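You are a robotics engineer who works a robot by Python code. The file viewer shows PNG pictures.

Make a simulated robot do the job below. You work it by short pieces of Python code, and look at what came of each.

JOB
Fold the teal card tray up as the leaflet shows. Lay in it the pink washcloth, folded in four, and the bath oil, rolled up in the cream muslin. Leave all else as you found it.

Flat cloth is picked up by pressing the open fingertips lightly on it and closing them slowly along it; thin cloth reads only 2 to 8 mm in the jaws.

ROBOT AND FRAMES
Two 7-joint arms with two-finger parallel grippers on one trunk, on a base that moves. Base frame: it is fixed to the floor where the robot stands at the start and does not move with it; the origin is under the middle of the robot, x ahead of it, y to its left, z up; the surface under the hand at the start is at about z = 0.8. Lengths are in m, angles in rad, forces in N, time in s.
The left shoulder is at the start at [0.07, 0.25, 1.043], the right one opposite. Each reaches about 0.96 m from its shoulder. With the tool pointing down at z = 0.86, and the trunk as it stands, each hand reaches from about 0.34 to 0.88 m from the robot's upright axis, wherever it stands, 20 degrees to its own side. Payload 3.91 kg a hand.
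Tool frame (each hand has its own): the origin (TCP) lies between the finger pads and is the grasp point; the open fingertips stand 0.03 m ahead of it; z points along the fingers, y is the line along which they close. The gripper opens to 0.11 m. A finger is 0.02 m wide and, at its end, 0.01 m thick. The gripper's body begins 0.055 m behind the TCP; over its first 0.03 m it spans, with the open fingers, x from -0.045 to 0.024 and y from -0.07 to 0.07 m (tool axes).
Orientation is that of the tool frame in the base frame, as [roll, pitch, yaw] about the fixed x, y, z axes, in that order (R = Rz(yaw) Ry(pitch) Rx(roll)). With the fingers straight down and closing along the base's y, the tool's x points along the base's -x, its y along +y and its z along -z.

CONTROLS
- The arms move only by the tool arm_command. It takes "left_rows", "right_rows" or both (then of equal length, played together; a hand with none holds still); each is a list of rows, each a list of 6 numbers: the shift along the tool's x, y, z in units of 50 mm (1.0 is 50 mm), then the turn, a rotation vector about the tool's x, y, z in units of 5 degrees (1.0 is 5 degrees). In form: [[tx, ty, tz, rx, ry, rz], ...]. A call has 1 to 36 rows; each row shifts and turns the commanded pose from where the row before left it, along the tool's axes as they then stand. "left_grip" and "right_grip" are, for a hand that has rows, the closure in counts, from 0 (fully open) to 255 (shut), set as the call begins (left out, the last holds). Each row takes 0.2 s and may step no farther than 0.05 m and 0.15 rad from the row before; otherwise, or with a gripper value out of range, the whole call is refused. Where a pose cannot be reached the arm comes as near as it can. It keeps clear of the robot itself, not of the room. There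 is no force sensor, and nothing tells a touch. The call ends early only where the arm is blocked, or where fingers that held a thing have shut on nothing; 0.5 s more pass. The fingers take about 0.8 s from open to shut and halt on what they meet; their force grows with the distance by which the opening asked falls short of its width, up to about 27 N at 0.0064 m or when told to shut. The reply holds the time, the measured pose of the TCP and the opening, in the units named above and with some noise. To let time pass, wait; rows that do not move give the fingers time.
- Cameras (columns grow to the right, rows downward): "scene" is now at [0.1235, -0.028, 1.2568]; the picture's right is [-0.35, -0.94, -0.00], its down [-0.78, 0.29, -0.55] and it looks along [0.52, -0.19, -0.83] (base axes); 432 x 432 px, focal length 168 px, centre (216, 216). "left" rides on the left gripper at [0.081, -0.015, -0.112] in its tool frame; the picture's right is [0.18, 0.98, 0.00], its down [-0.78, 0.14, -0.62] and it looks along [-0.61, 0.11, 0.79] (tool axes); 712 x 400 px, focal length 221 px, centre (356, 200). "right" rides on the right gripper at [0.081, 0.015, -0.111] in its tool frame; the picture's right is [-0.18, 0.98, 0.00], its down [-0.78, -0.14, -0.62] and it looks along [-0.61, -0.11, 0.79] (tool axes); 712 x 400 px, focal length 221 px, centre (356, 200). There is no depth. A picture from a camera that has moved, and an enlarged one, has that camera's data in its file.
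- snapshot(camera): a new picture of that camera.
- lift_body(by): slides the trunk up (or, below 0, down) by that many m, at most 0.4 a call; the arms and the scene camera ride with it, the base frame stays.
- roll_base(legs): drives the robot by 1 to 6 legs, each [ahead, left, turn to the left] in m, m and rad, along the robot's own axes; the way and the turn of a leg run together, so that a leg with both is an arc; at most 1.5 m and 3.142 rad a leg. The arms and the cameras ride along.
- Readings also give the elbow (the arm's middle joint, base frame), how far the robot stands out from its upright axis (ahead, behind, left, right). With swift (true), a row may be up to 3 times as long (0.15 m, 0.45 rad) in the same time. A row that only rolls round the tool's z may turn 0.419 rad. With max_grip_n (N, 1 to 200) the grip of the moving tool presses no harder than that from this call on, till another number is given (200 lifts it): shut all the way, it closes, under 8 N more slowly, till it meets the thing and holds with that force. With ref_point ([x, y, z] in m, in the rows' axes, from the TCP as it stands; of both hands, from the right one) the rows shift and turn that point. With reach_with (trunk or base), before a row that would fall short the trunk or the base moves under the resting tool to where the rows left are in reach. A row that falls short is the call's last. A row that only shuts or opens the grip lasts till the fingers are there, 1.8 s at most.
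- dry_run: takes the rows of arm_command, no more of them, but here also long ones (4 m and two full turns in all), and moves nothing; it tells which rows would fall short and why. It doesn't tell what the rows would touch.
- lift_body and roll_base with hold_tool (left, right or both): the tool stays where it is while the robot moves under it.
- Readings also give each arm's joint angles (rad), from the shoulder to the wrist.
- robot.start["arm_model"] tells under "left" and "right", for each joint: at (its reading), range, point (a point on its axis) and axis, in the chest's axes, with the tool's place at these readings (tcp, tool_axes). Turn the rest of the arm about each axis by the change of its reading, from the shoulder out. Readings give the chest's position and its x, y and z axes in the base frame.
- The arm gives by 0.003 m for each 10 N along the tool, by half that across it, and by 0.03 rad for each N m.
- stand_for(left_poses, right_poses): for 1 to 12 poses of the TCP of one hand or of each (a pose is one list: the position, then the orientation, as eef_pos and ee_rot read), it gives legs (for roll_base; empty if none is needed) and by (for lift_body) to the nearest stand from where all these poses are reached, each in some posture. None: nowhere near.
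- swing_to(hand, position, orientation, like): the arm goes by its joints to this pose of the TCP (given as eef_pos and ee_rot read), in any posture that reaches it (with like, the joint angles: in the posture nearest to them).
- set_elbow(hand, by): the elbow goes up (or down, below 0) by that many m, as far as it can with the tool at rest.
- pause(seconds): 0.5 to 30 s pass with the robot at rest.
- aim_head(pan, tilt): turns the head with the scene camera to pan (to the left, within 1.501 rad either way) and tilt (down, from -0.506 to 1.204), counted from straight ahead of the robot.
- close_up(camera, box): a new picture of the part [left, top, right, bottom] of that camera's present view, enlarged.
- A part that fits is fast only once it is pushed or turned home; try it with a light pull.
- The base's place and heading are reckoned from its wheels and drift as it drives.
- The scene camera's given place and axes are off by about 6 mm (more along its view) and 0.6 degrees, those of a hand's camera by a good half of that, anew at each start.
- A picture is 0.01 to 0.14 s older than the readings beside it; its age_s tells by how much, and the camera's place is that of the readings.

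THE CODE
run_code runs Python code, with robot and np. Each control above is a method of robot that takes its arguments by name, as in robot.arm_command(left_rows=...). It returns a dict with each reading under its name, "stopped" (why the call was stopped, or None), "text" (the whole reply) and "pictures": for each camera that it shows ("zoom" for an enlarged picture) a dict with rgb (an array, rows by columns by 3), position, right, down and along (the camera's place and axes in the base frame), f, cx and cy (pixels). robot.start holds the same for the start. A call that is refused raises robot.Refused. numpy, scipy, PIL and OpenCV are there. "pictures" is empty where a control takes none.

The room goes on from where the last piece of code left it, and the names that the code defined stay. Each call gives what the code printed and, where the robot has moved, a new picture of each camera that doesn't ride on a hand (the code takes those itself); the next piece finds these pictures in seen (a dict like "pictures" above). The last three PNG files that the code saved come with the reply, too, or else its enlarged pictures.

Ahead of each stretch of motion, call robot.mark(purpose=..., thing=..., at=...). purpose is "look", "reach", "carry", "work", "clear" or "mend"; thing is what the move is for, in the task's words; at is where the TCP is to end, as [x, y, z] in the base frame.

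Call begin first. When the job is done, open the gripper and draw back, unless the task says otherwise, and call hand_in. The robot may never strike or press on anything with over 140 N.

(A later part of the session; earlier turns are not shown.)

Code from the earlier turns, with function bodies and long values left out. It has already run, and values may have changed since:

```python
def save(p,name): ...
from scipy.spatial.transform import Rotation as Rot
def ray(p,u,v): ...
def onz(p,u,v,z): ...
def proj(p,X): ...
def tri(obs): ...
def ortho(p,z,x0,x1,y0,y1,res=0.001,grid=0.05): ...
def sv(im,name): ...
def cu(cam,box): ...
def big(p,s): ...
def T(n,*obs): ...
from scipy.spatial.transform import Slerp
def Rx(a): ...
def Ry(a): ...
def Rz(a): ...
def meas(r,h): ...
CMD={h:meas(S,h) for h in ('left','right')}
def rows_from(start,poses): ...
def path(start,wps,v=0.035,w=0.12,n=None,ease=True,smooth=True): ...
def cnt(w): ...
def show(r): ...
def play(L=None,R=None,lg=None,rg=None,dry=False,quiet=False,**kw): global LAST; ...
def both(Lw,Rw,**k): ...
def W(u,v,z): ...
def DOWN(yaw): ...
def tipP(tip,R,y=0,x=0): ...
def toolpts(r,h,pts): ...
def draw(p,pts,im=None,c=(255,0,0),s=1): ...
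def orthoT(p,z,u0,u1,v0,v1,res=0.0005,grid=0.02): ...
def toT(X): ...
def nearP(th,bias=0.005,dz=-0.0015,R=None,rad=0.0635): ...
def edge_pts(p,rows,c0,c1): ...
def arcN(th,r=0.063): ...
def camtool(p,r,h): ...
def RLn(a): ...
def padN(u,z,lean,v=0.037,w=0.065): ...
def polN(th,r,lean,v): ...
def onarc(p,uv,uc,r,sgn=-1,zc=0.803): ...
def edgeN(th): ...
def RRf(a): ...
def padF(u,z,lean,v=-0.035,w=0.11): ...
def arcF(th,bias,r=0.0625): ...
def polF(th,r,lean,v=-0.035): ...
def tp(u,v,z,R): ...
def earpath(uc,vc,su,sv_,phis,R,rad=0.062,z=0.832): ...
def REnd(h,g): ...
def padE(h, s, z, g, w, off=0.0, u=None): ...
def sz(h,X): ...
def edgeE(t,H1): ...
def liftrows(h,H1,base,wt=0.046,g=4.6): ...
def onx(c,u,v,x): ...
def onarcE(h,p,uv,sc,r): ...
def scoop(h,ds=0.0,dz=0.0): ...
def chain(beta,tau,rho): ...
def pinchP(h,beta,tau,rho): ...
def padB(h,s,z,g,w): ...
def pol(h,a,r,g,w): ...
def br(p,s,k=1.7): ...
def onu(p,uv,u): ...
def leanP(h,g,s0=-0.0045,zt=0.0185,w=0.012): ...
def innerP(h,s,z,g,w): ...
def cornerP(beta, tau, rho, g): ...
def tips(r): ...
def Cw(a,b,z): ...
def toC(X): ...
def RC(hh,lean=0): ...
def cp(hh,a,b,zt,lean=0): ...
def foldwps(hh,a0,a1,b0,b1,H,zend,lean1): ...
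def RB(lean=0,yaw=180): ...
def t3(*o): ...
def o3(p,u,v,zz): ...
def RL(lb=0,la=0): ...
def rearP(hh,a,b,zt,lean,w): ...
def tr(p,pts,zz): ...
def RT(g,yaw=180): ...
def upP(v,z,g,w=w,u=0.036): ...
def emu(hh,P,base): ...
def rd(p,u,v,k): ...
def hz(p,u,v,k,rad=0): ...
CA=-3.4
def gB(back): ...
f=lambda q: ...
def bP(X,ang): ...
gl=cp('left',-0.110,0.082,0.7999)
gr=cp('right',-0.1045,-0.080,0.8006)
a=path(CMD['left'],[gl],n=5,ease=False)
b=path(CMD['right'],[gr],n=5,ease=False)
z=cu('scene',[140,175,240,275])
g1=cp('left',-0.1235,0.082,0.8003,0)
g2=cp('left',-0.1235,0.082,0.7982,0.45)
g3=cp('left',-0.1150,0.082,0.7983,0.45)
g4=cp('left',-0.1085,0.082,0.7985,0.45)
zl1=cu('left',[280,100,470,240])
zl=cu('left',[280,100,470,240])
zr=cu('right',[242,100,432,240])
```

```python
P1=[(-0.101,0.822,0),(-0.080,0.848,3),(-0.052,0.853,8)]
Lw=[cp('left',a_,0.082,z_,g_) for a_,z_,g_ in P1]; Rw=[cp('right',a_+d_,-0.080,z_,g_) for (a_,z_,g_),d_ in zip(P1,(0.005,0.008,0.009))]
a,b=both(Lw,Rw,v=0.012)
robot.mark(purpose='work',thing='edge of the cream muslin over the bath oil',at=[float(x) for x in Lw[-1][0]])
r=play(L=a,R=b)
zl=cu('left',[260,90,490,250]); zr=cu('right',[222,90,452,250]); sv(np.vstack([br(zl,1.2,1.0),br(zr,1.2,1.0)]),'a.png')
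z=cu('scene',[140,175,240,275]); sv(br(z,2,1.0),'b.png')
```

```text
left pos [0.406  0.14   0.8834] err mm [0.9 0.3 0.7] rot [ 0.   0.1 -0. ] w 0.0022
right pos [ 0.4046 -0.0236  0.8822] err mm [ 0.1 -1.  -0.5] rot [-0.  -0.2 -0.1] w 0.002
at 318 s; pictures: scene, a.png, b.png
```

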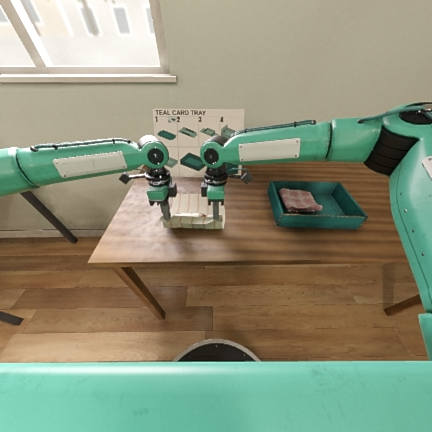

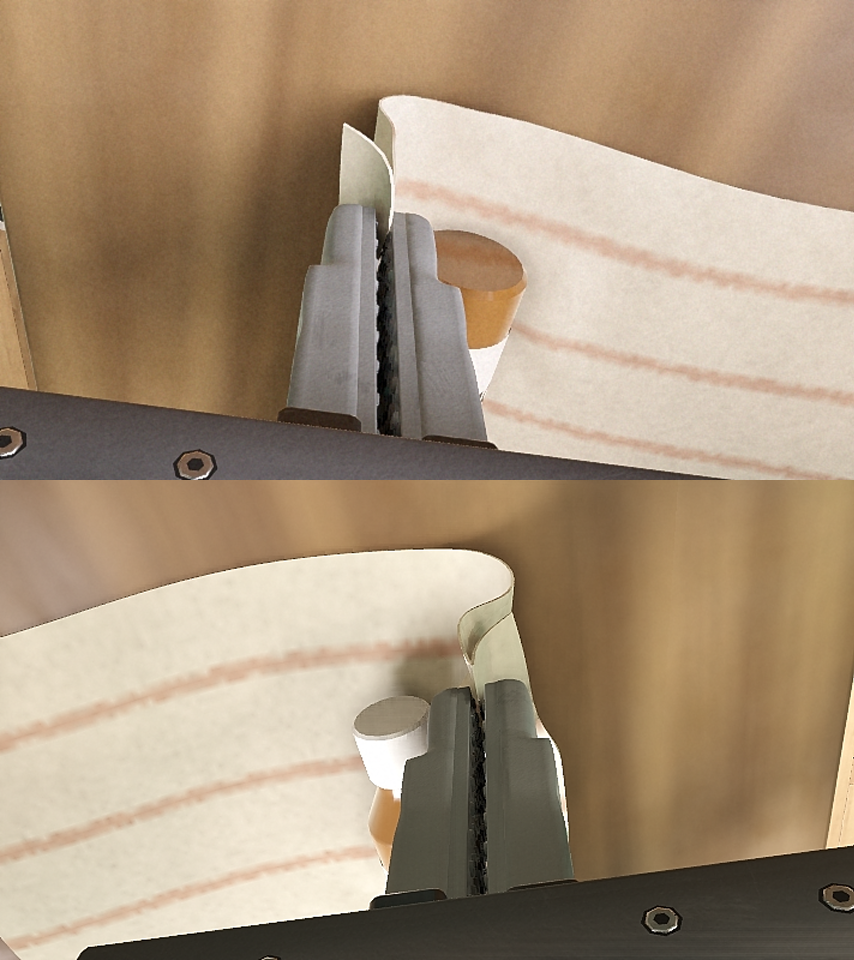

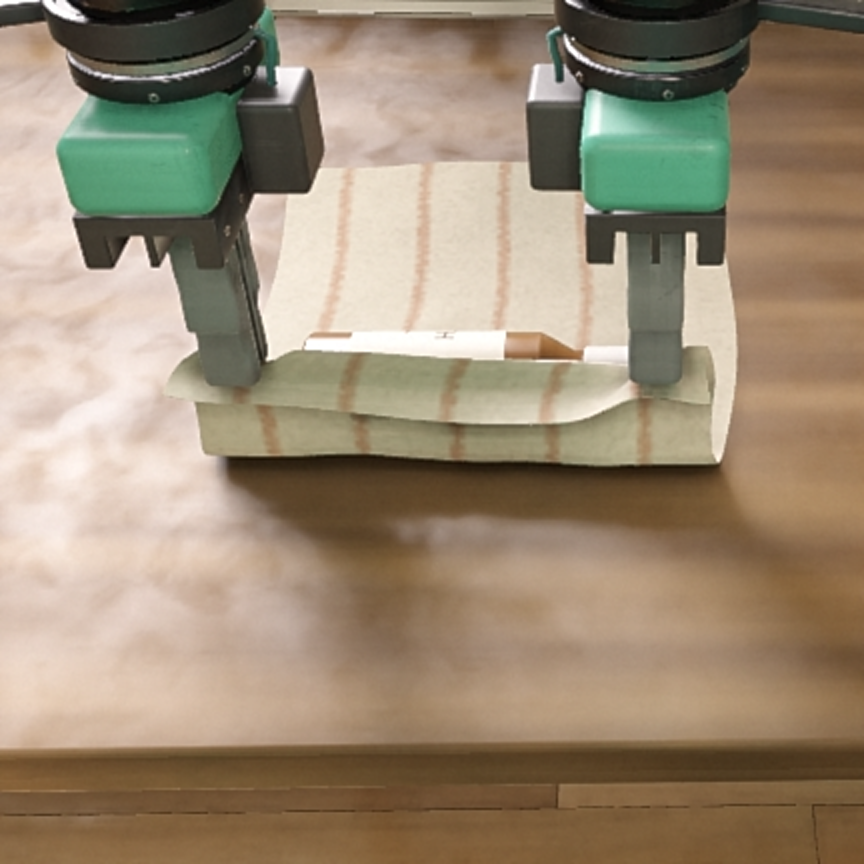

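```python
print(np.round(toC(onz(zl,478/1.2,260/1.2,0.8205)),4),np.round(toC(onz(zr,391/1.2,(718-480)/1.2,0.8205)),4))
print([np.round(toC(onz(z,u/2,v/2,0.802)),4) for u,v in [(288,170),(520,162)]])
```

```text
[-0.0189  0.066   0.8205] [-0.0171 -0.0689  0.8205]
[array([0.1348, 0.109 , 0.802 ]), array([ 0.1426, -0.0099,  0.802 ])]
at 318 s; pictures: none, as the robot has not moved
```

```python
P1=[(-0.022,0.852,12),(0.008,0.845,17),(0.027,0.831,21),(0.033,0.815,24)]
Lw=[cp('left',a_,0.082,z_,g_) for a_,z_,g_ in P1]; Rw=[cp('right',a_+0.008,-0.080,z_,g_) for (a_,z_,g_) in P1]
a,b=both(Lw,Rw,v=0.009)
robot.mark(purpose='work',thing='edge of the cream muslin over the bath oil',at=[float(x) for x in Lw[-1][0]])
r=play(L=a,R=b)
zl=cu('left',[240,80,490,250]); zr=cu('right',[222,80,472,250]); sv(np.vstack([br(zl,1.2,1.0),br(zr,1.2,1.0)]),'a.png')
z=cu('scene',[140,160,240,260]); sv(br(z,2,1.0),'b.png')
```

```text
left pos [0.4983 0.1342 0.8435] err mm [0.3 0.  1.1] rot [-0.3 -0.2 -0.1] w 0.0022
right pos [ 0.4965 -0.0292  0.8421] err mm [ 0.1 -1.2 -0.3] rot [ 0.   0.1 -0.1] w 0.002
at 321 s; pictures: scene, a.png, b.png
```

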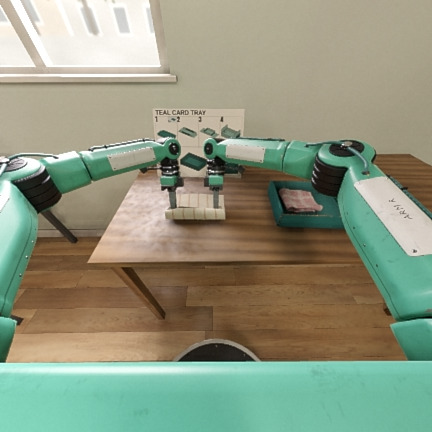

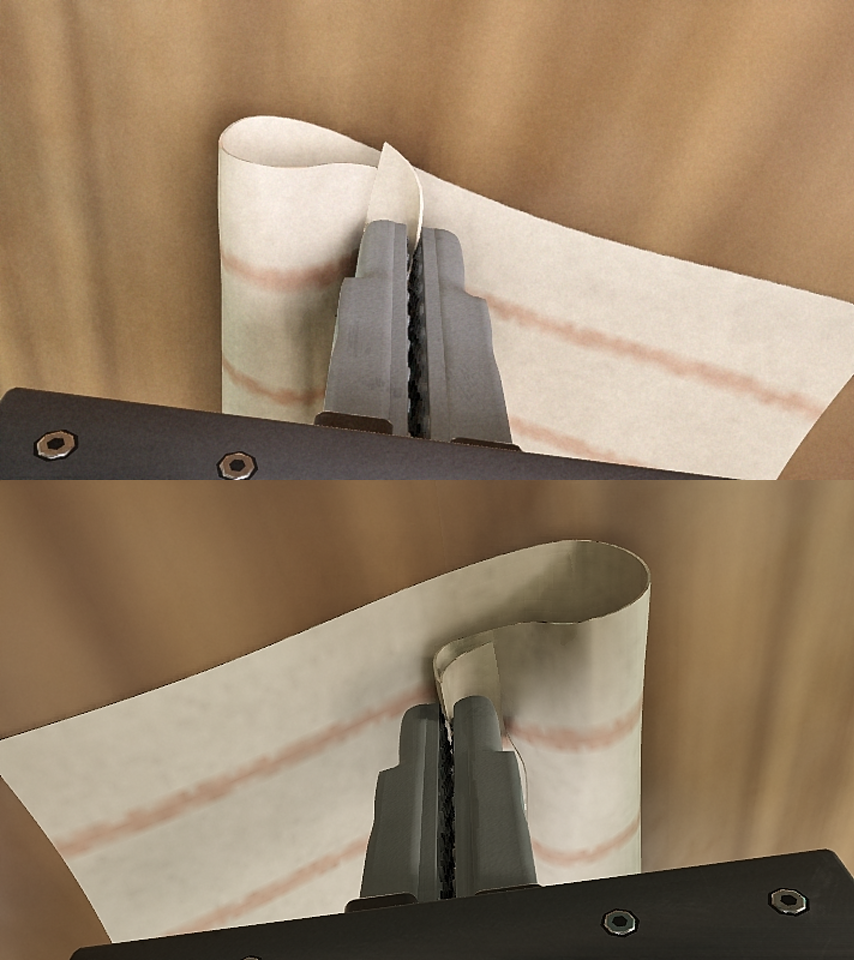

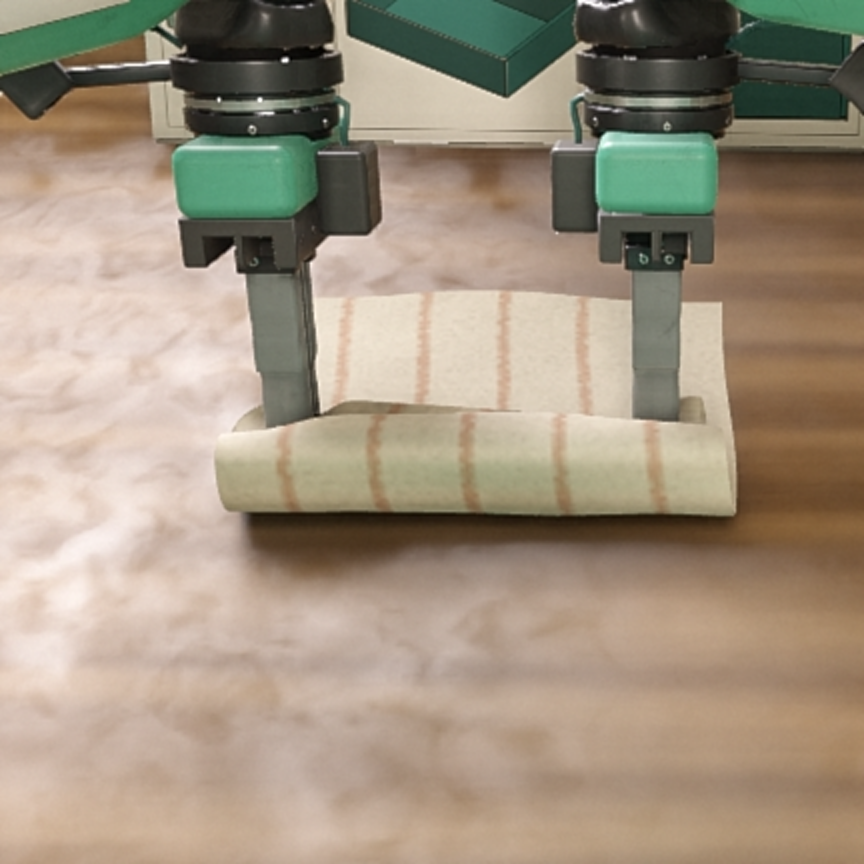

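```python
PSI=25.0
def RR(psi=PSI): return Rz(CA)@Ry(-(90-psi))@DOWN(0)
def sideP(a,z,d=0.0,b=0.014,psi=PSI):
    # point on the fingers' lower side, d behind the tips, placed at (a,z)
    R=RR(psi); return (Cw(a,b,z)-R@np.array([-0.01,0,0.03-d]),R)
hovR=sideP(-0.022,0.862)
L0=[cp('left',0.034,0.082,0.818,24),cp('left',0.046,0.082,0.832,22),cp('left',0.055,0.082,0.865,15)]
R0=[cp('right',0.042,-0.080,0.818,24),cp('right',0.054,-0.080,0.832,22),cp('right',0.063,-0.084,0.865,15)]
a0=path(CMD['left'],L0,v=0.012,ease=False); b0=path(CMD['right'],R0,n=len(a0),ease=False)
Rmid=Slerp([0,1],Rot.from_matrix([a0[-1][1],hovR[1]]))([0.5]).as_matrix()[0]
a1=path(a0[-1],[tipP(Cw(0.02,0.06,0.895),Rmid),hovR],v=0.025,w=0.14)
waitR=tipP(Cw(0.085,-0.19,0.872),Rz(CA)@Rx(28)@DOWN(270))
b1=path(b0[-1],[tipP(Cw(0.078,-0.15,0.885),Rz(CA)@Rx(15)@Ry(5)@DOWN(270)),waitR],v=0.025,w=0.1)
q=play(L=[a0[0]]+a0+a1,R=[b0[0]]+b0+b1,dry=True)
if 'every row' in q['text']:
    robot.mark(purpose='reach',thing='bath oil in the muslin, to roll it',at=[float(x) for x in hovR[0]])
    r=play(L=[a0[0]]+a0,R=[b0[0]]+b0,lg=0.018,rg=0.018,quiet=True)
    r=play(L=a1,R=b1,lg=0.055,rg=0.07); print(r['left_elbow'],r['left_joint angles'])
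    l=robot.snapshot(camera='left')['pictures']['left']; rc=robot.snapshot(camera='right')['pictures']['right']
    sv(np.vstack([big(l,1.3),big(rc,1.3)]),'a.png')
    z=cu('scene',[140,160,240,260]); sv(br(z,2,1.0),'b.png')
```

```text
22 rows: every row is in reach
left pos [0.4047 0.0726 0.8845] err mm [0.8 1.  0.8] rot [-0.   0.   0.3] w 0.0542
right pos [ 0.5206 -0.1544  0.8978] err mm [-0.1 -0.6 -0.7] rot [-0.2  0.   0.2] w 0.0703
[0.291, 0.3941, 1.1568] [1.916, 0.461, -2.18, 2.32, 0.401, -1.517, -1.002]
at 327 s; pictures: scene, a.png, b.png
```

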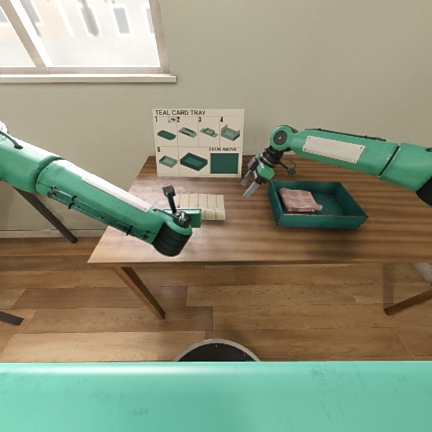

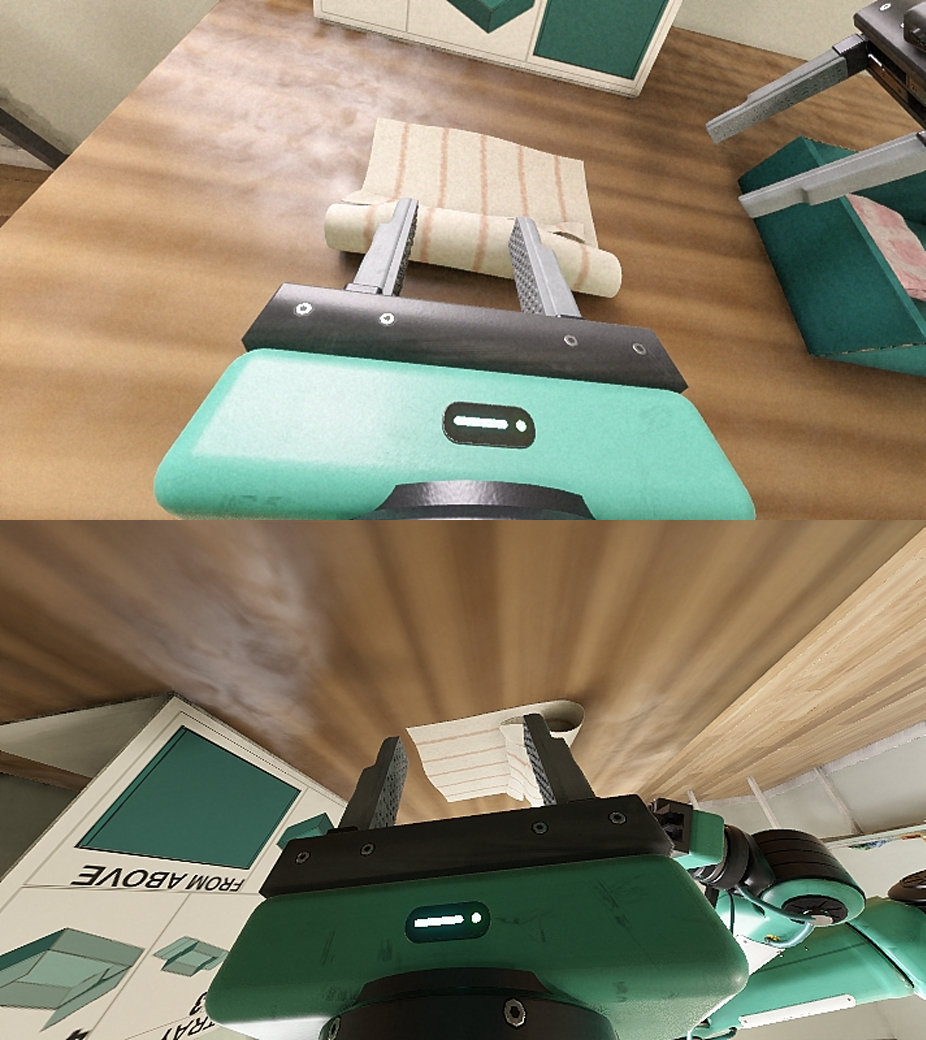

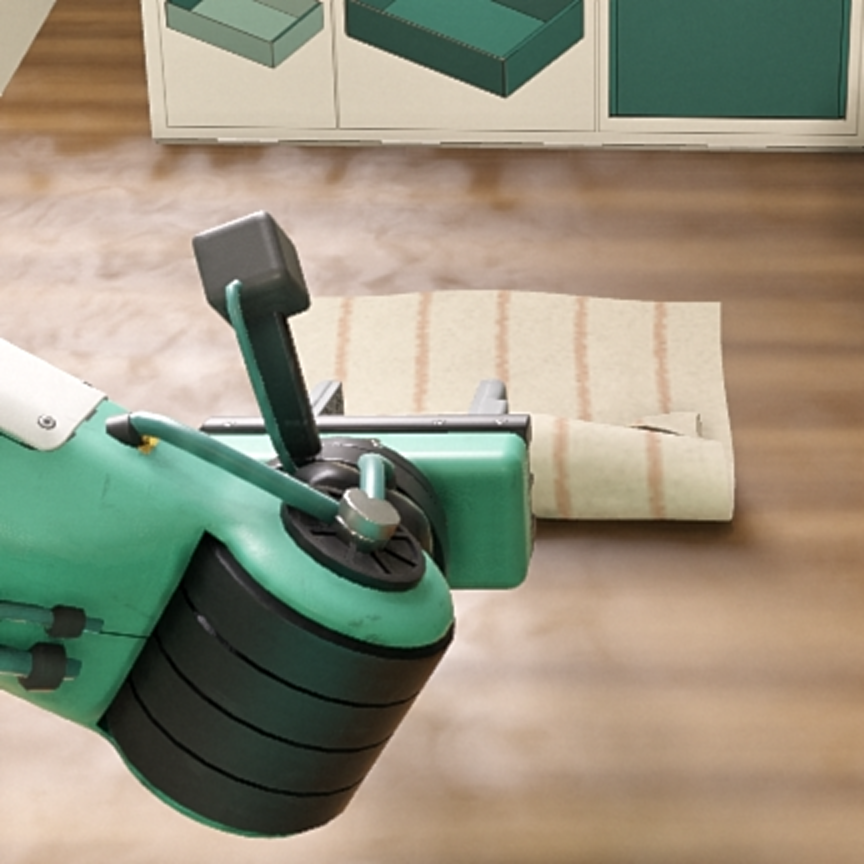

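```python
zl=cu('left',[235,80,495,240]); zr=cu('right',[300,120,470,230]); sv(np.vstack([br(zl,1.4,1.0),br(zr,1.4,1.4)]),'a.png')
def tang(p,u,v,R,zc,side):
    # a of a cylinder's centre (axis along b, height zc, radius R) tangent to the ray; side=-1: ray passes behind/below it
    o,d=ray(p,u,v); o=toC(o); d=Rz(CA).T@d; e=np.array([d[0],d[2]]); L=np.linalg.norm(e); e/=L; n=np.array([-e[1],e[0]])  # n: up/forward
    ac=o[0]+(-side*R-(zc-o[2])*n[1])/n[0]; t=((ac-o[0])*e[0]+(zc-o[2])*e[1])/L
    return round(ac,4),round(o[1]+t*d[1],3)
print(tang(l,465/1.3,271/1.3,0.0203,0.8206,-1),tang(l,470/1.3,214/1.3,0.0203,0.8206,1))
print(tang(z,600/2,520/2,0.0203,0.8206,-1),tang(z,560/2,418/2,0.0203,0.8206,1))
print([np.round(toC(onz(l,u/1.3,v/1.3,0.802)),4) for u,v in [(378,118),(480,135),(583,161)]])
```

```text
(np.float64(-0.0012), np.float64(0.005)) (np.float64(0.0014), np.float64(0.007))
(np.float64(-0.0076), np.float64(-0.058)) (np.float64(-0.0021), np.float64(-0.04))
[array([0.1388, 0.1036, 0.802 ]), array([ 1.43e-01, -3.00e-04,  8.02e-01]), array([ 0.134 , -0.1136,  0.802 ])]
at 327 s; pictures: a.png
```

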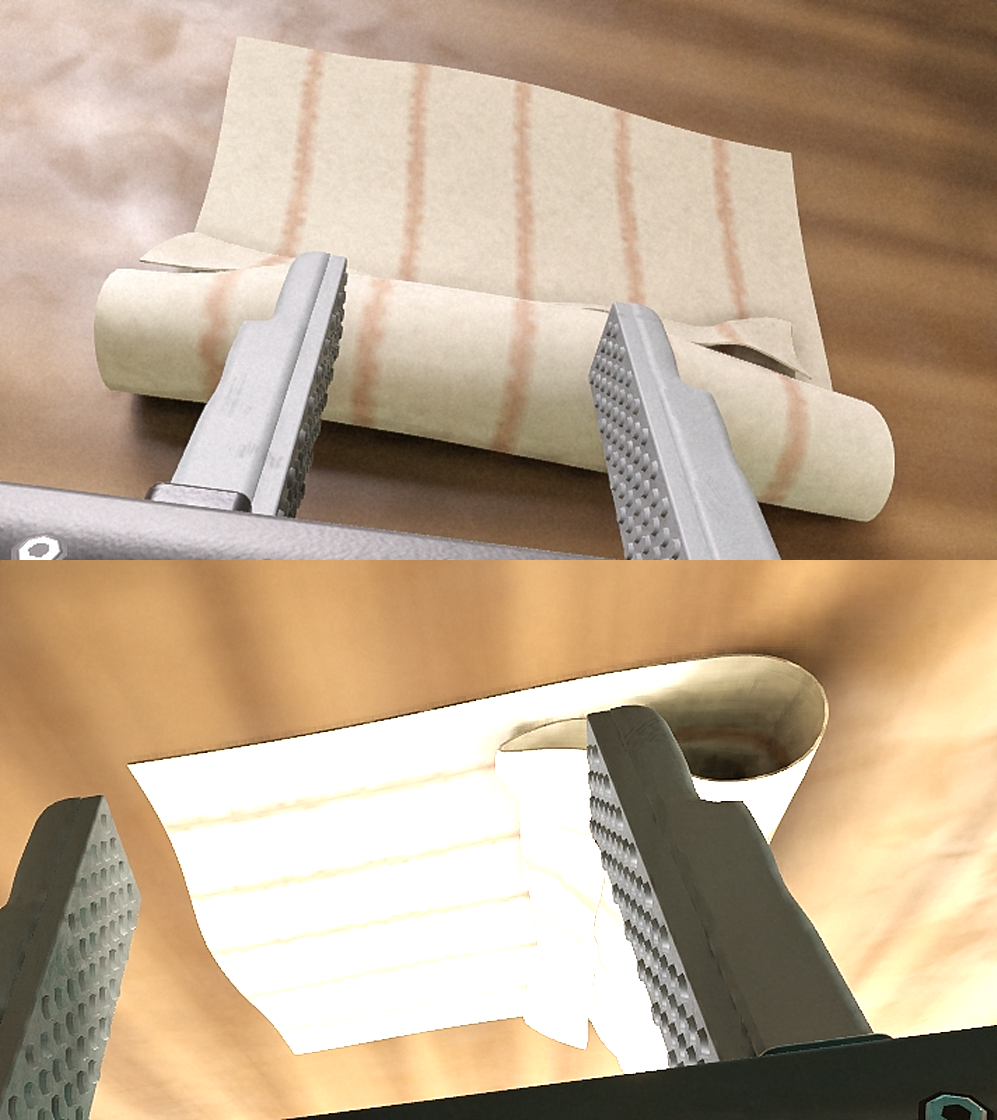

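```python
def stroke(ac0,zc,R,phi0=-28,dmax=0.055,dl=0.0017,rise=lambda s:0.0,psi=PSI,b=0.014):
    Rr=R-0.0006; out=[]; ps=np.radians(psi)
    for ph in np.radians(np.linspace(phi0,psi,5)):
        s=Rr*(ph-np.radians(phi0)); n=np.array([np.sin(ph/2),np.cos(ph/2)])
        q=np.array([ac0+s+R*np.sin(ph),zc+rise(s)+R*np.cos(ph)])-dl*n
        out.append(sideP(q[0],q[1],0.0005,b,psi))
    s1=s
    for d in np.linspace(0,dmax,7)[1:]:
        s=s1+d*Rr/R
        q=np.array([ac0+s+R*np.sin(ps),zc+rise(s)+R*np.cos(ps)])-dl*np.array([np.sin(ps/2),np.cos(ps/2)])
        out.append(sideP(q[0],q[1],d,b,psi))
    return out,ac0+s
S1,ac1=stroke(0.0,0.8206-0.0006,0.0201,rise=lambda s:np.interp(s,[0.010,0.022,0.05,0.07],[0,0.002,0.002,0.0015]))
print(ac1)
pre=(S1[0][0]+Rz(CA)@np.array([-0.002,0,0.008]),S1[0][1])
a=path(CMD['left'],[pre,S1[0]],v=0.006,ease=False)
q=robot.dry_run(left_rows=rows_from(CMD['left'],a+S1[1:])); print(q['text'])
robot.mark(purpose='work',thing='bath oil, rolled in the cream muslin',at=[float(x) for x in S1[-1][0]])
r=play(L=a)
zl=cu('left',[235,80,495,260]); zr=cu('right',[300,120,470,230]); sv(np.vstack([br(zl,1.4,1.0),br(zr,1.4,0.9)]),'a.png')
```

```text
0.07139618677458529
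every row is in reach
left pos [0.4183 0.0715 0.8583] err mm [0.9 0.7 0.7] rot [-0.   0.   0.3] w 0.0542
right pos [ 0.5205 -0.1544  0.8978] err mm [-0.2 -0.6 -0.7] rot [-0.2  0.   0.2] w 0.0703
at 329 s; pictures: scene, a.png
```

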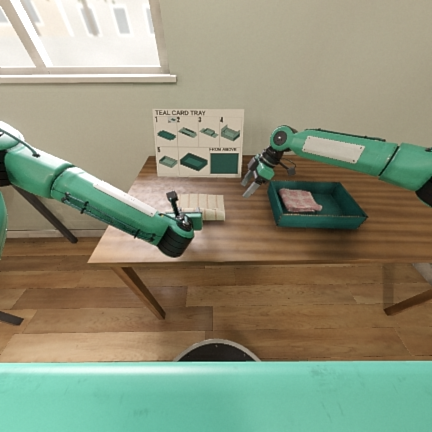

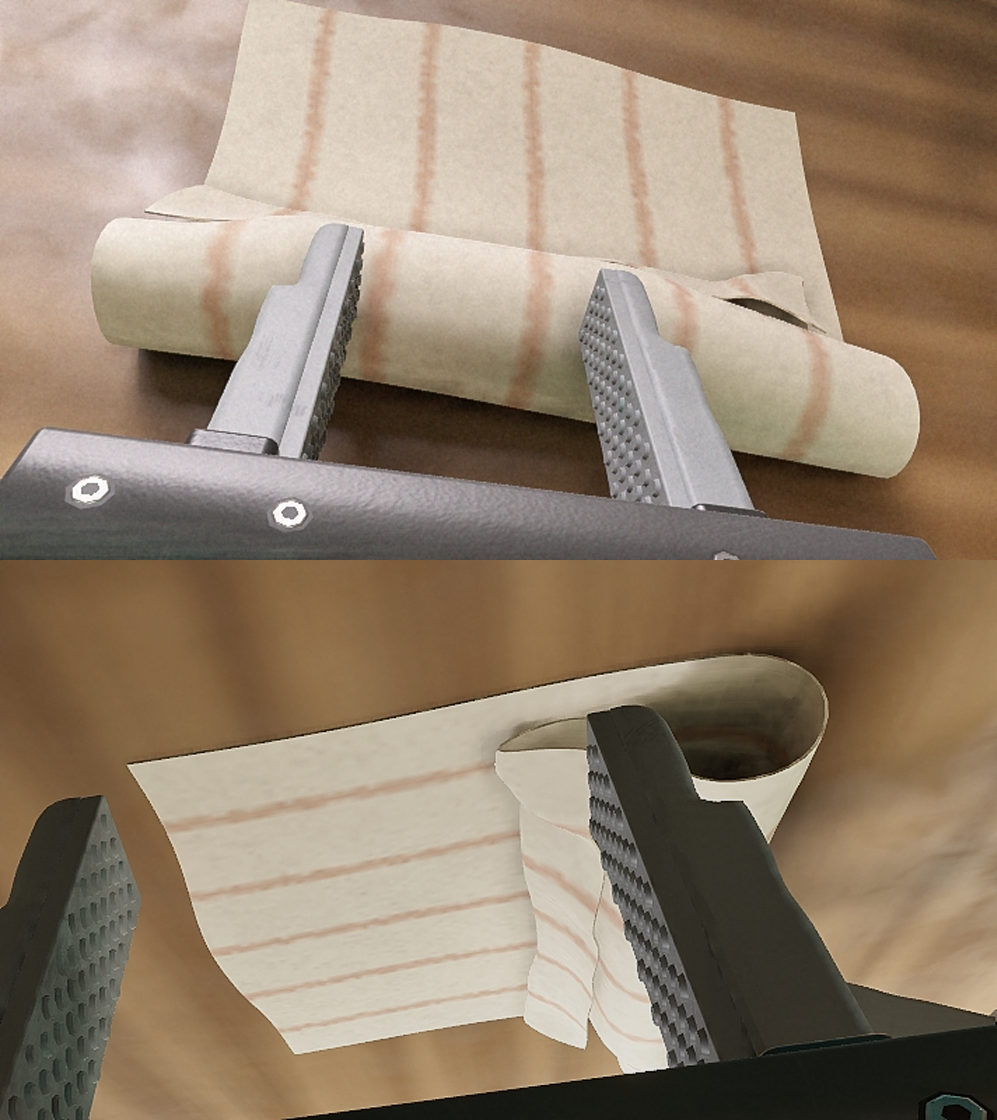

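```python
c1=(S1[0][0]+Rz(CA)@np.array([0.002,0,-0.003]),S1[0][1])
r=play(L=path(CMD['left'],[c1],n=2,ease=False))
zl=cu('left',[235,80,495,260]); zr=cu('right',[300,120,470,230]); sv(np.vstack([br(zl,1.4,1.0),br(zr,1.4,0.9)]),'a.png')
```

```text
left pos [0.4203 0.0715 0.8555] err mm [1.  0.8 0.9] rot [ 0.  -0.1  0.3] w 0.0542
right pos [ 0.5205 -0.1545  0.8978] err mm [-0.2 -0.7 -0.7] rot [-0.2  0.   0.2] w 0.0703
at 330 s; pictures: scene, a.png
```

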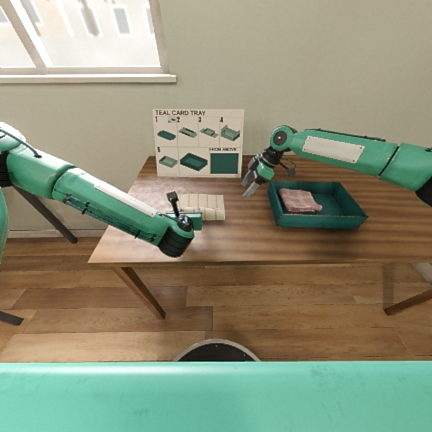

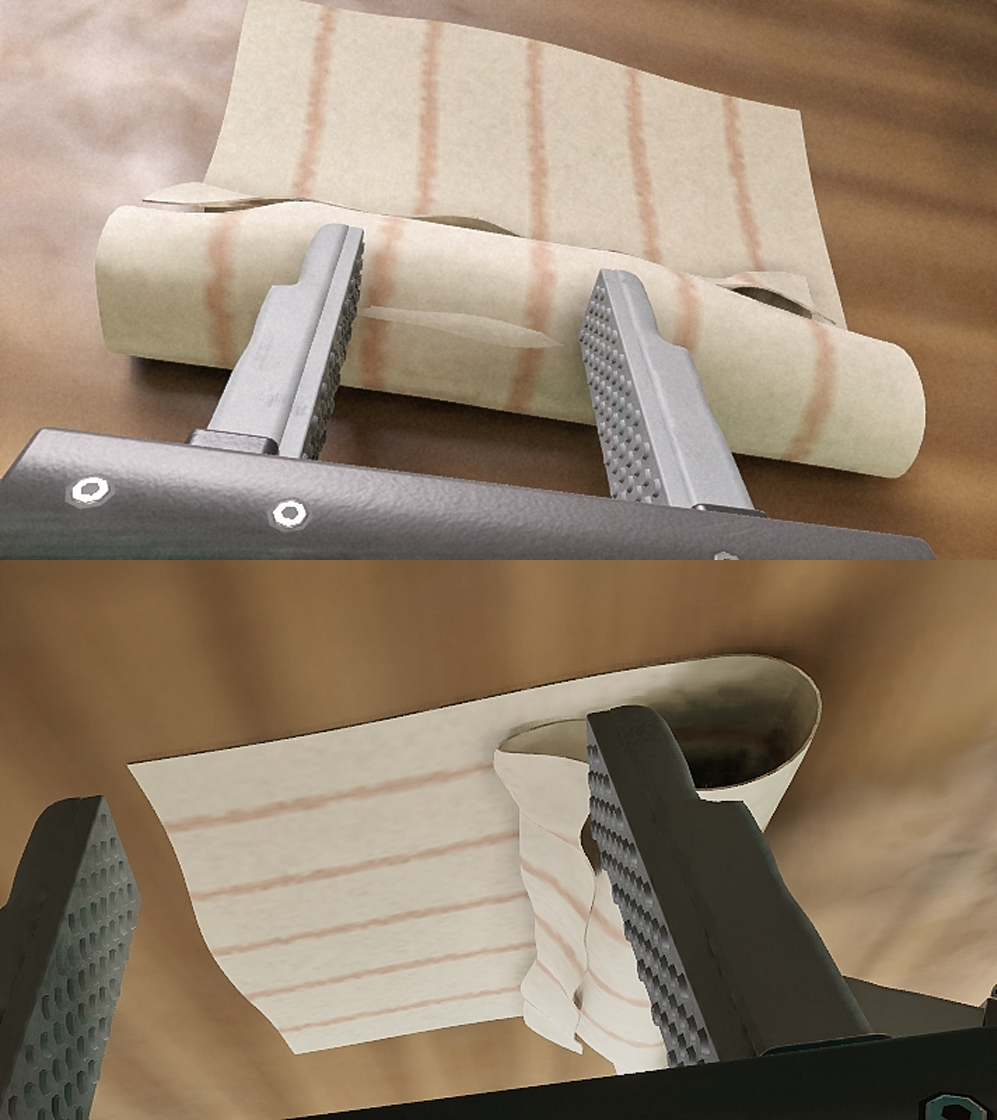

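```python
print(tang(zl,470/1.4,405/1.4,0.0203,0.8206,-1),tang(zl,480/1.4,232/1.4,0.0203,0.8206,1))
Lw=[sideP(-0.004,0.841),sideP(0.006,0.842),sideP(0.009,0.8385),sideP(0.0105,0.8345)]
r=play(L=Lw)
zl=cu('left',[235,80,495,260]); zr=cu('right',[300,120,470,230]); sv(np.vstack([br(zl,1.4,1.0),br(zr,1.4,0.9)]),'a.png')
```

```text
(np.float64(-0.001), np.float64(0.01)) (np.float64(0.0049), np.float64(0.014))
left pos [0.4376 0.0702 0.8597] err mm [1.2 0.5 3.5] rot [ 0.  -0.3  0.3] w 0.0542
right pos [ 0.5202 -0.1545  0.8982] err mm [-0.5 -0.7 -0.3] rot [-0.2 -0.1  0.1] w 0.0703
at 331 s; pictures: scene, a.png
```

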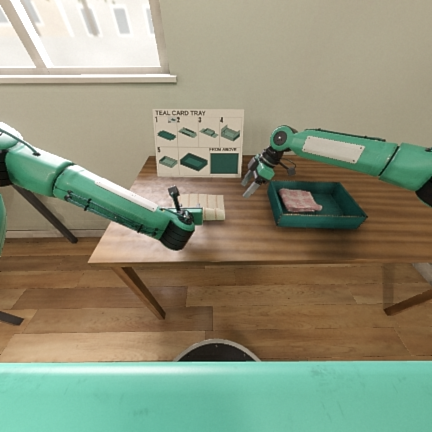

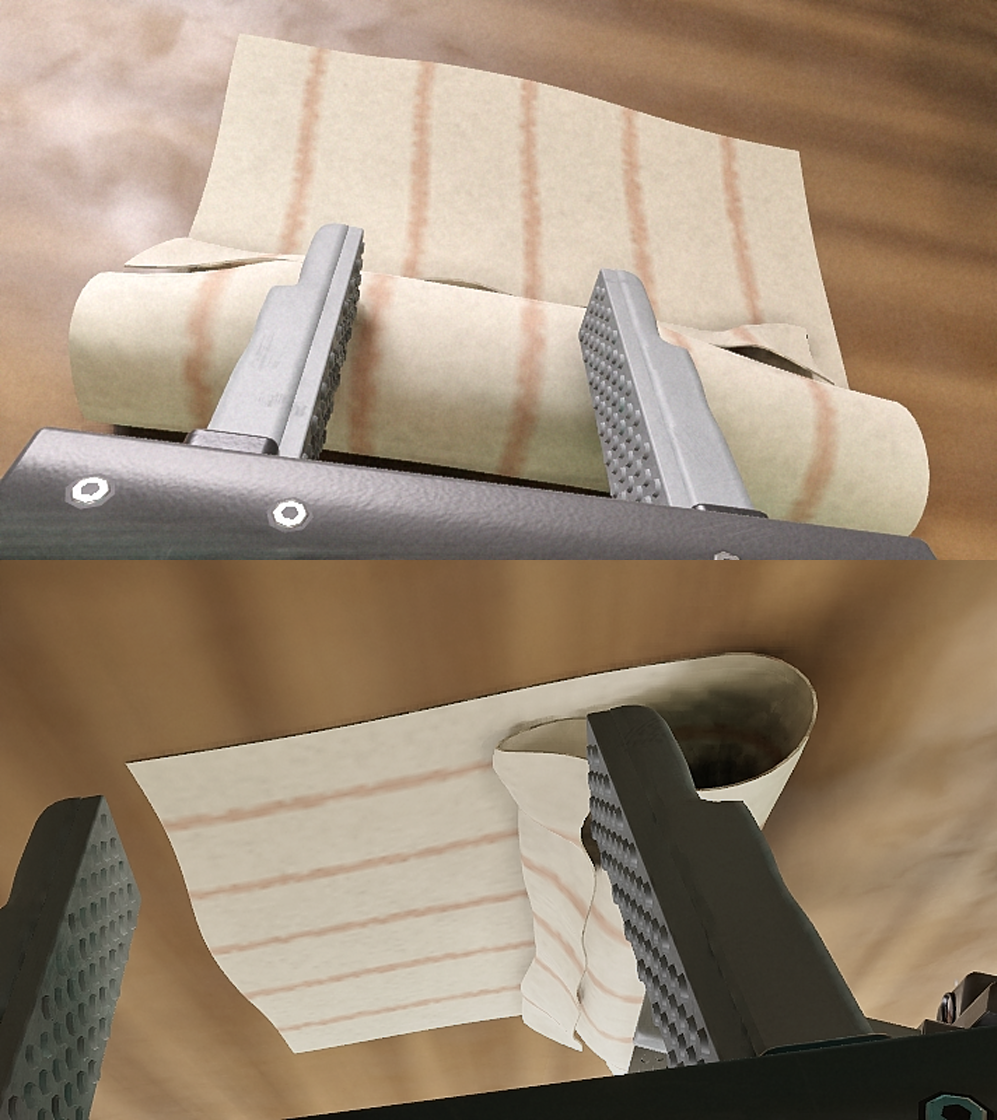

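```python
def roll2(a0,z0,dmax,rise,b=0.014,psi=PSI):
    ps=np.radians(psi); return [sideP(a0+d*(0.97+np.cos(ps)),z0-d*np.sin(ps)+rise(d),0.0,b,psi) for d in np.linspace(0,dmax,8)[1:]]
S=roll2(0.0105,0.8345,0.054,lambda d:np.interp(d,[0.006,0.018,0.054],[0,0.0015,0.0015]))
robot.mark(purpose='work',thing='bath oil, rolled in the cream muslin',at=[float(x) for x in S[-1][0]])
r=play(L=path(CMD['left'],S,v=0.008))
zl=cu('left',[215,100,515,280]); zr=cu('right',[300,120,470,230]); sv(np.vstack([br(zl,1.4,1.0),br(zr,1.4,0.9)]),'a.png')
z=cu('scene',[140,160,240,260]); sv(br(z,2,1.0),'b.png')
```

```text
left pos [0.5392 0.0638 0.8403] err mm [1.7 0.1 5.4] rot [0.6 0.  0.2] w 0.0542
right pos [ 0.5203 -0.1548  0.8978] err mm [-0.4 -1.  -0.7] rot [-0.1  0.   0.2] w 0.0703
at 335 s; pictures: scene, a.png, b.png
```

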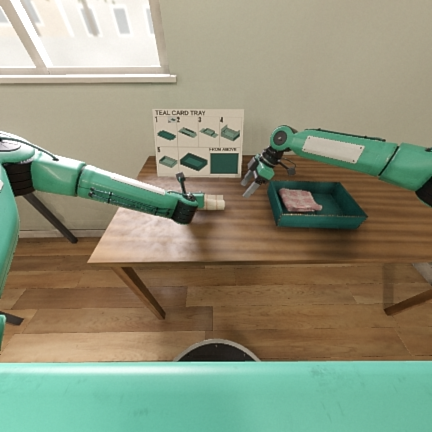

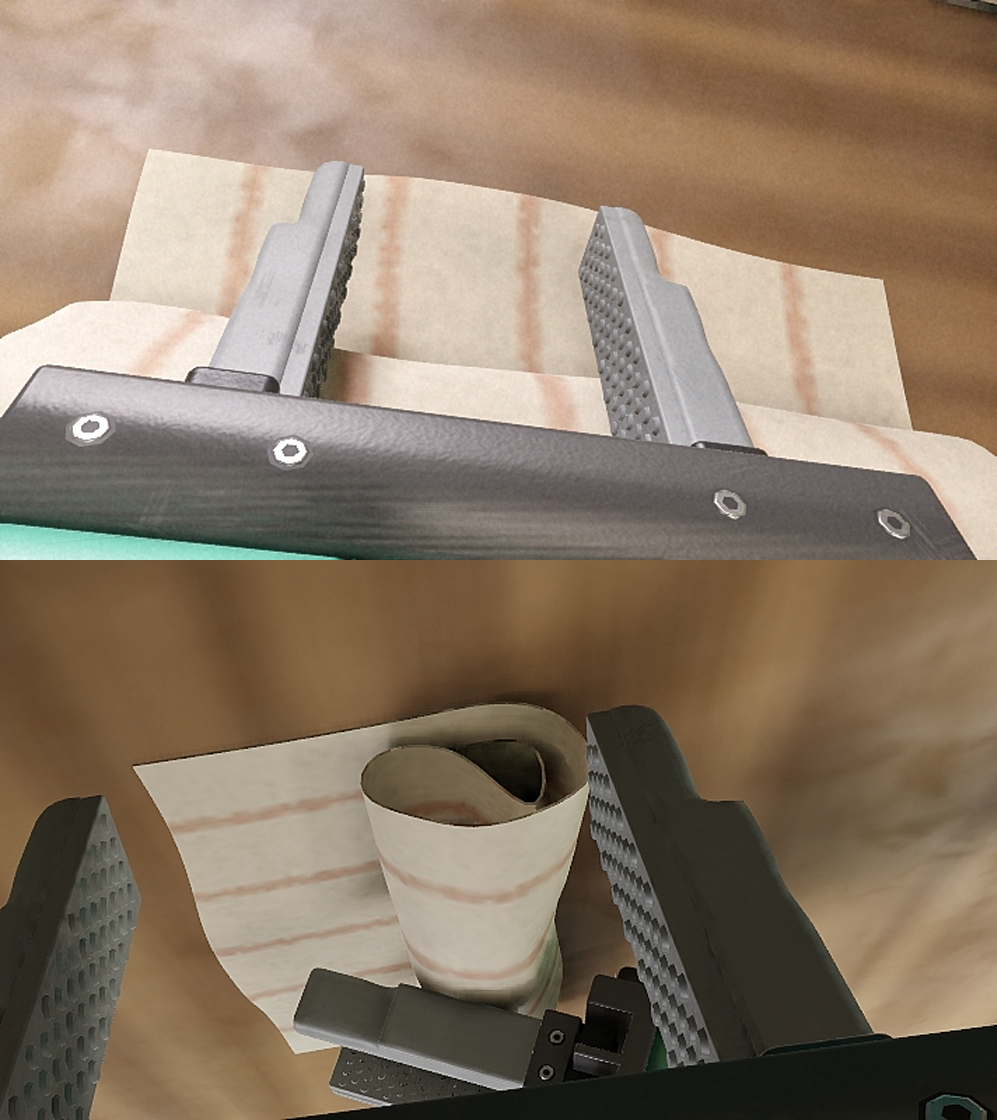

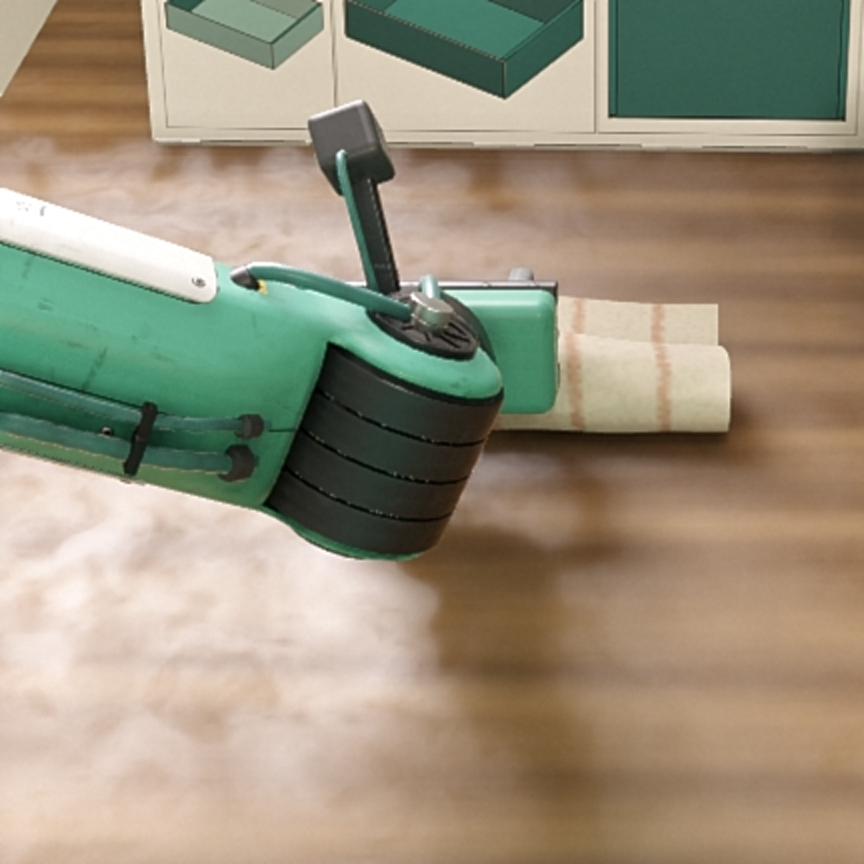

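```python
p0,R0_=CMD['left']
nrm=R0_@np.array([1,0,0]); ax=R0_@np.array([0,0,1])
Lw=[(p0+0.007*nrm,R0_),(p0+0.013*nrm-0.012*ax,R0_),(p0+0.014*nrm-0.060*ax,R0_)]
r=play(L=path(CMD['left'],Lw,v=0.014))
zl=cu('left',[235,80,495,260]); zr=cu('right',[300,120,470,230]); sv(np.vstack([br(zl,1.4,1.0),br(zr,1.4,0.9)]),'a.png')
print(np.round(toC(toolpts(r,'left',[[-0.01,0,0.03]])[0]),4))
```

```text
left pos [0.49   0.067  0.8742] err mm [0.8 0.4 1.2] rot [-0.1  0.   0.2] w 0.0542
right pos [ 0.5205 -0.1545  0.8979] err mm [-0.2 -0.7 -0.6] rot [-0.2  0.   0.2] w 0.0703
[0.0642 0.0145 0.8524]
at 336 s; pictures: scene, a.png
```

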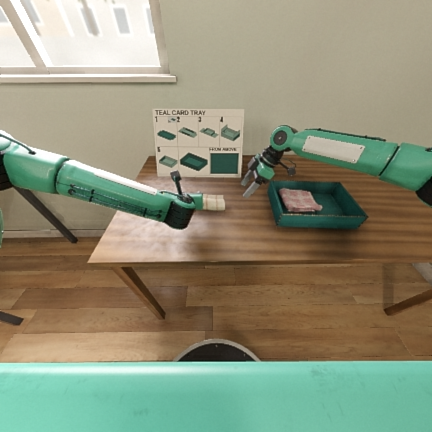

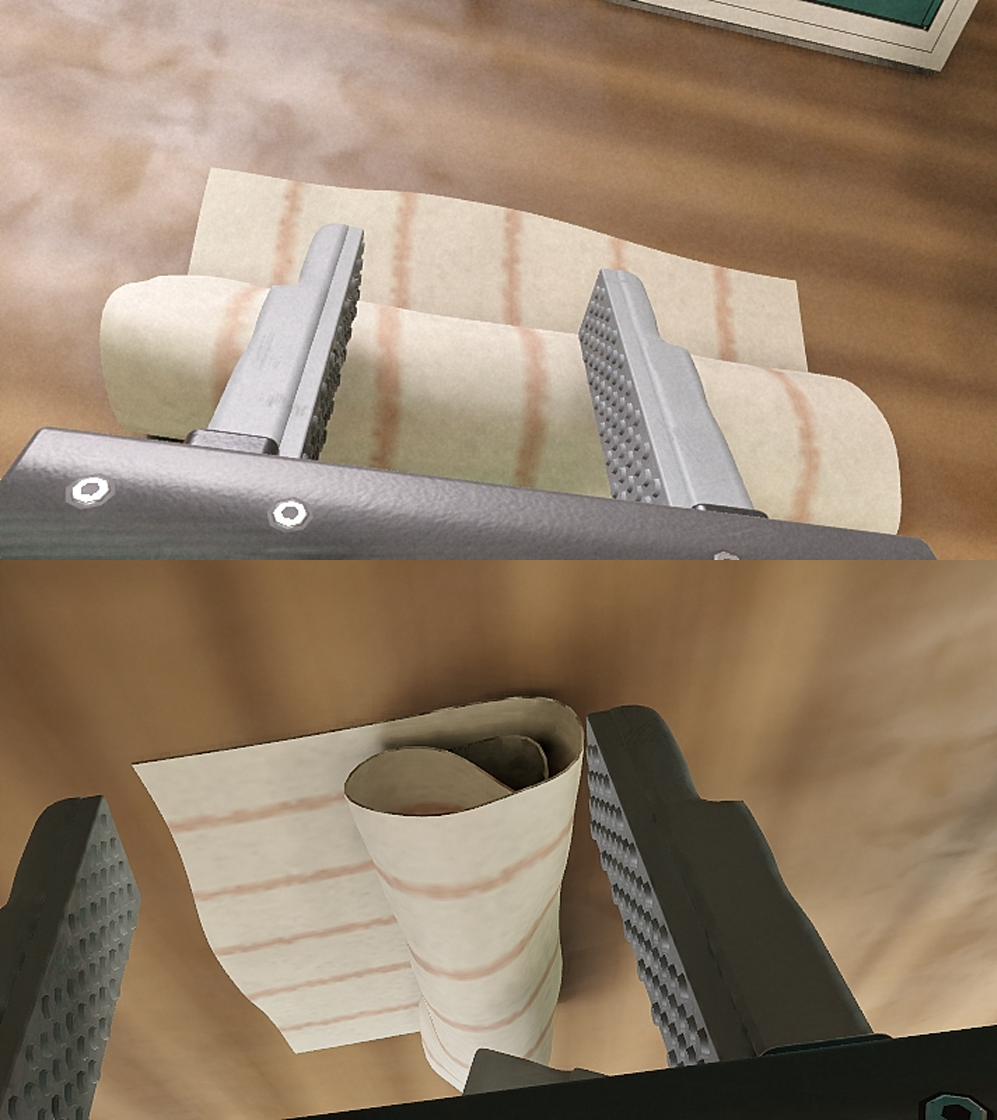

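```python
ac=tang(zl,480/1.4,322/1.4,0.021,0.823,1); print(ac,[np.round(toC(onz(zl,u/1.4,v/1.4,0.802)),4) for u,v in [(211,168),(500,207),(796,281)]])
a0=ac[0]-0.001+0.005
r=play(L=[sideP(a0,0.845),sideP(a0+0.001,0.8385)])
e=meas(r,'left')[0][2]-CMD['left'][0][2]; print(e)
z0=0.8385+ (e-0.0035)
S=roll2(a0+0.001,z0,0.052,lambda d:np.interp(d,[0.0,0.02,0.052],[0,-0.001,0.0]))
robot.mark(purpose='work',thing='bath oil, rolled in the cream muslin',at=[float(x) for x in S[-1][0]])
if e>0.0018:
    r=play(L=path(CMD['left'],S,v=0.009))
zl=cu('left',[215,100,515,280]); zr=cu('right',[280,120,450,230]); sv(np.vstack([br(zl,1.4,1.0),br(zr,1.4,0.9)]),'a.png')
z=cu('scene',[140,160,240,260]); sv(br(z,2,1.0),'b.png')
```

```text
(np.float64(0.0565), np.float64(0.009)) [array([0.1395, 0.1027, 0.802 ]), array([1.446e-01, 7.000e-04, 8.020e-01]), array([ 0.1339, -0.114 ,  0.802 ])]
left pos [0.4885 0.0674 0.8625] err mm [1.2 0.7 2.3] rot [-0.  -0.3  0.3] w 0.0545
right pos [ 0.5204 -0.1543  0.8981] err mm [-0.3 -0.5 -0.4] rot [-0.2  0.   0.2] w 0.0703
0.0022583742774124893
left pos [0.5865 0.0617 0.8409] err mm [1.8 0.8 3.9] rot [-0.2 -0.1  0.4] w 0.0542
right pos [ 0.5203 -0.1544  0.8979] err mm [-0.4 -0.6 -0.6] rot [-0.2  0.   0.2] w 0.0703
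at 340 s; pictures: scene, a.png, b.png
```

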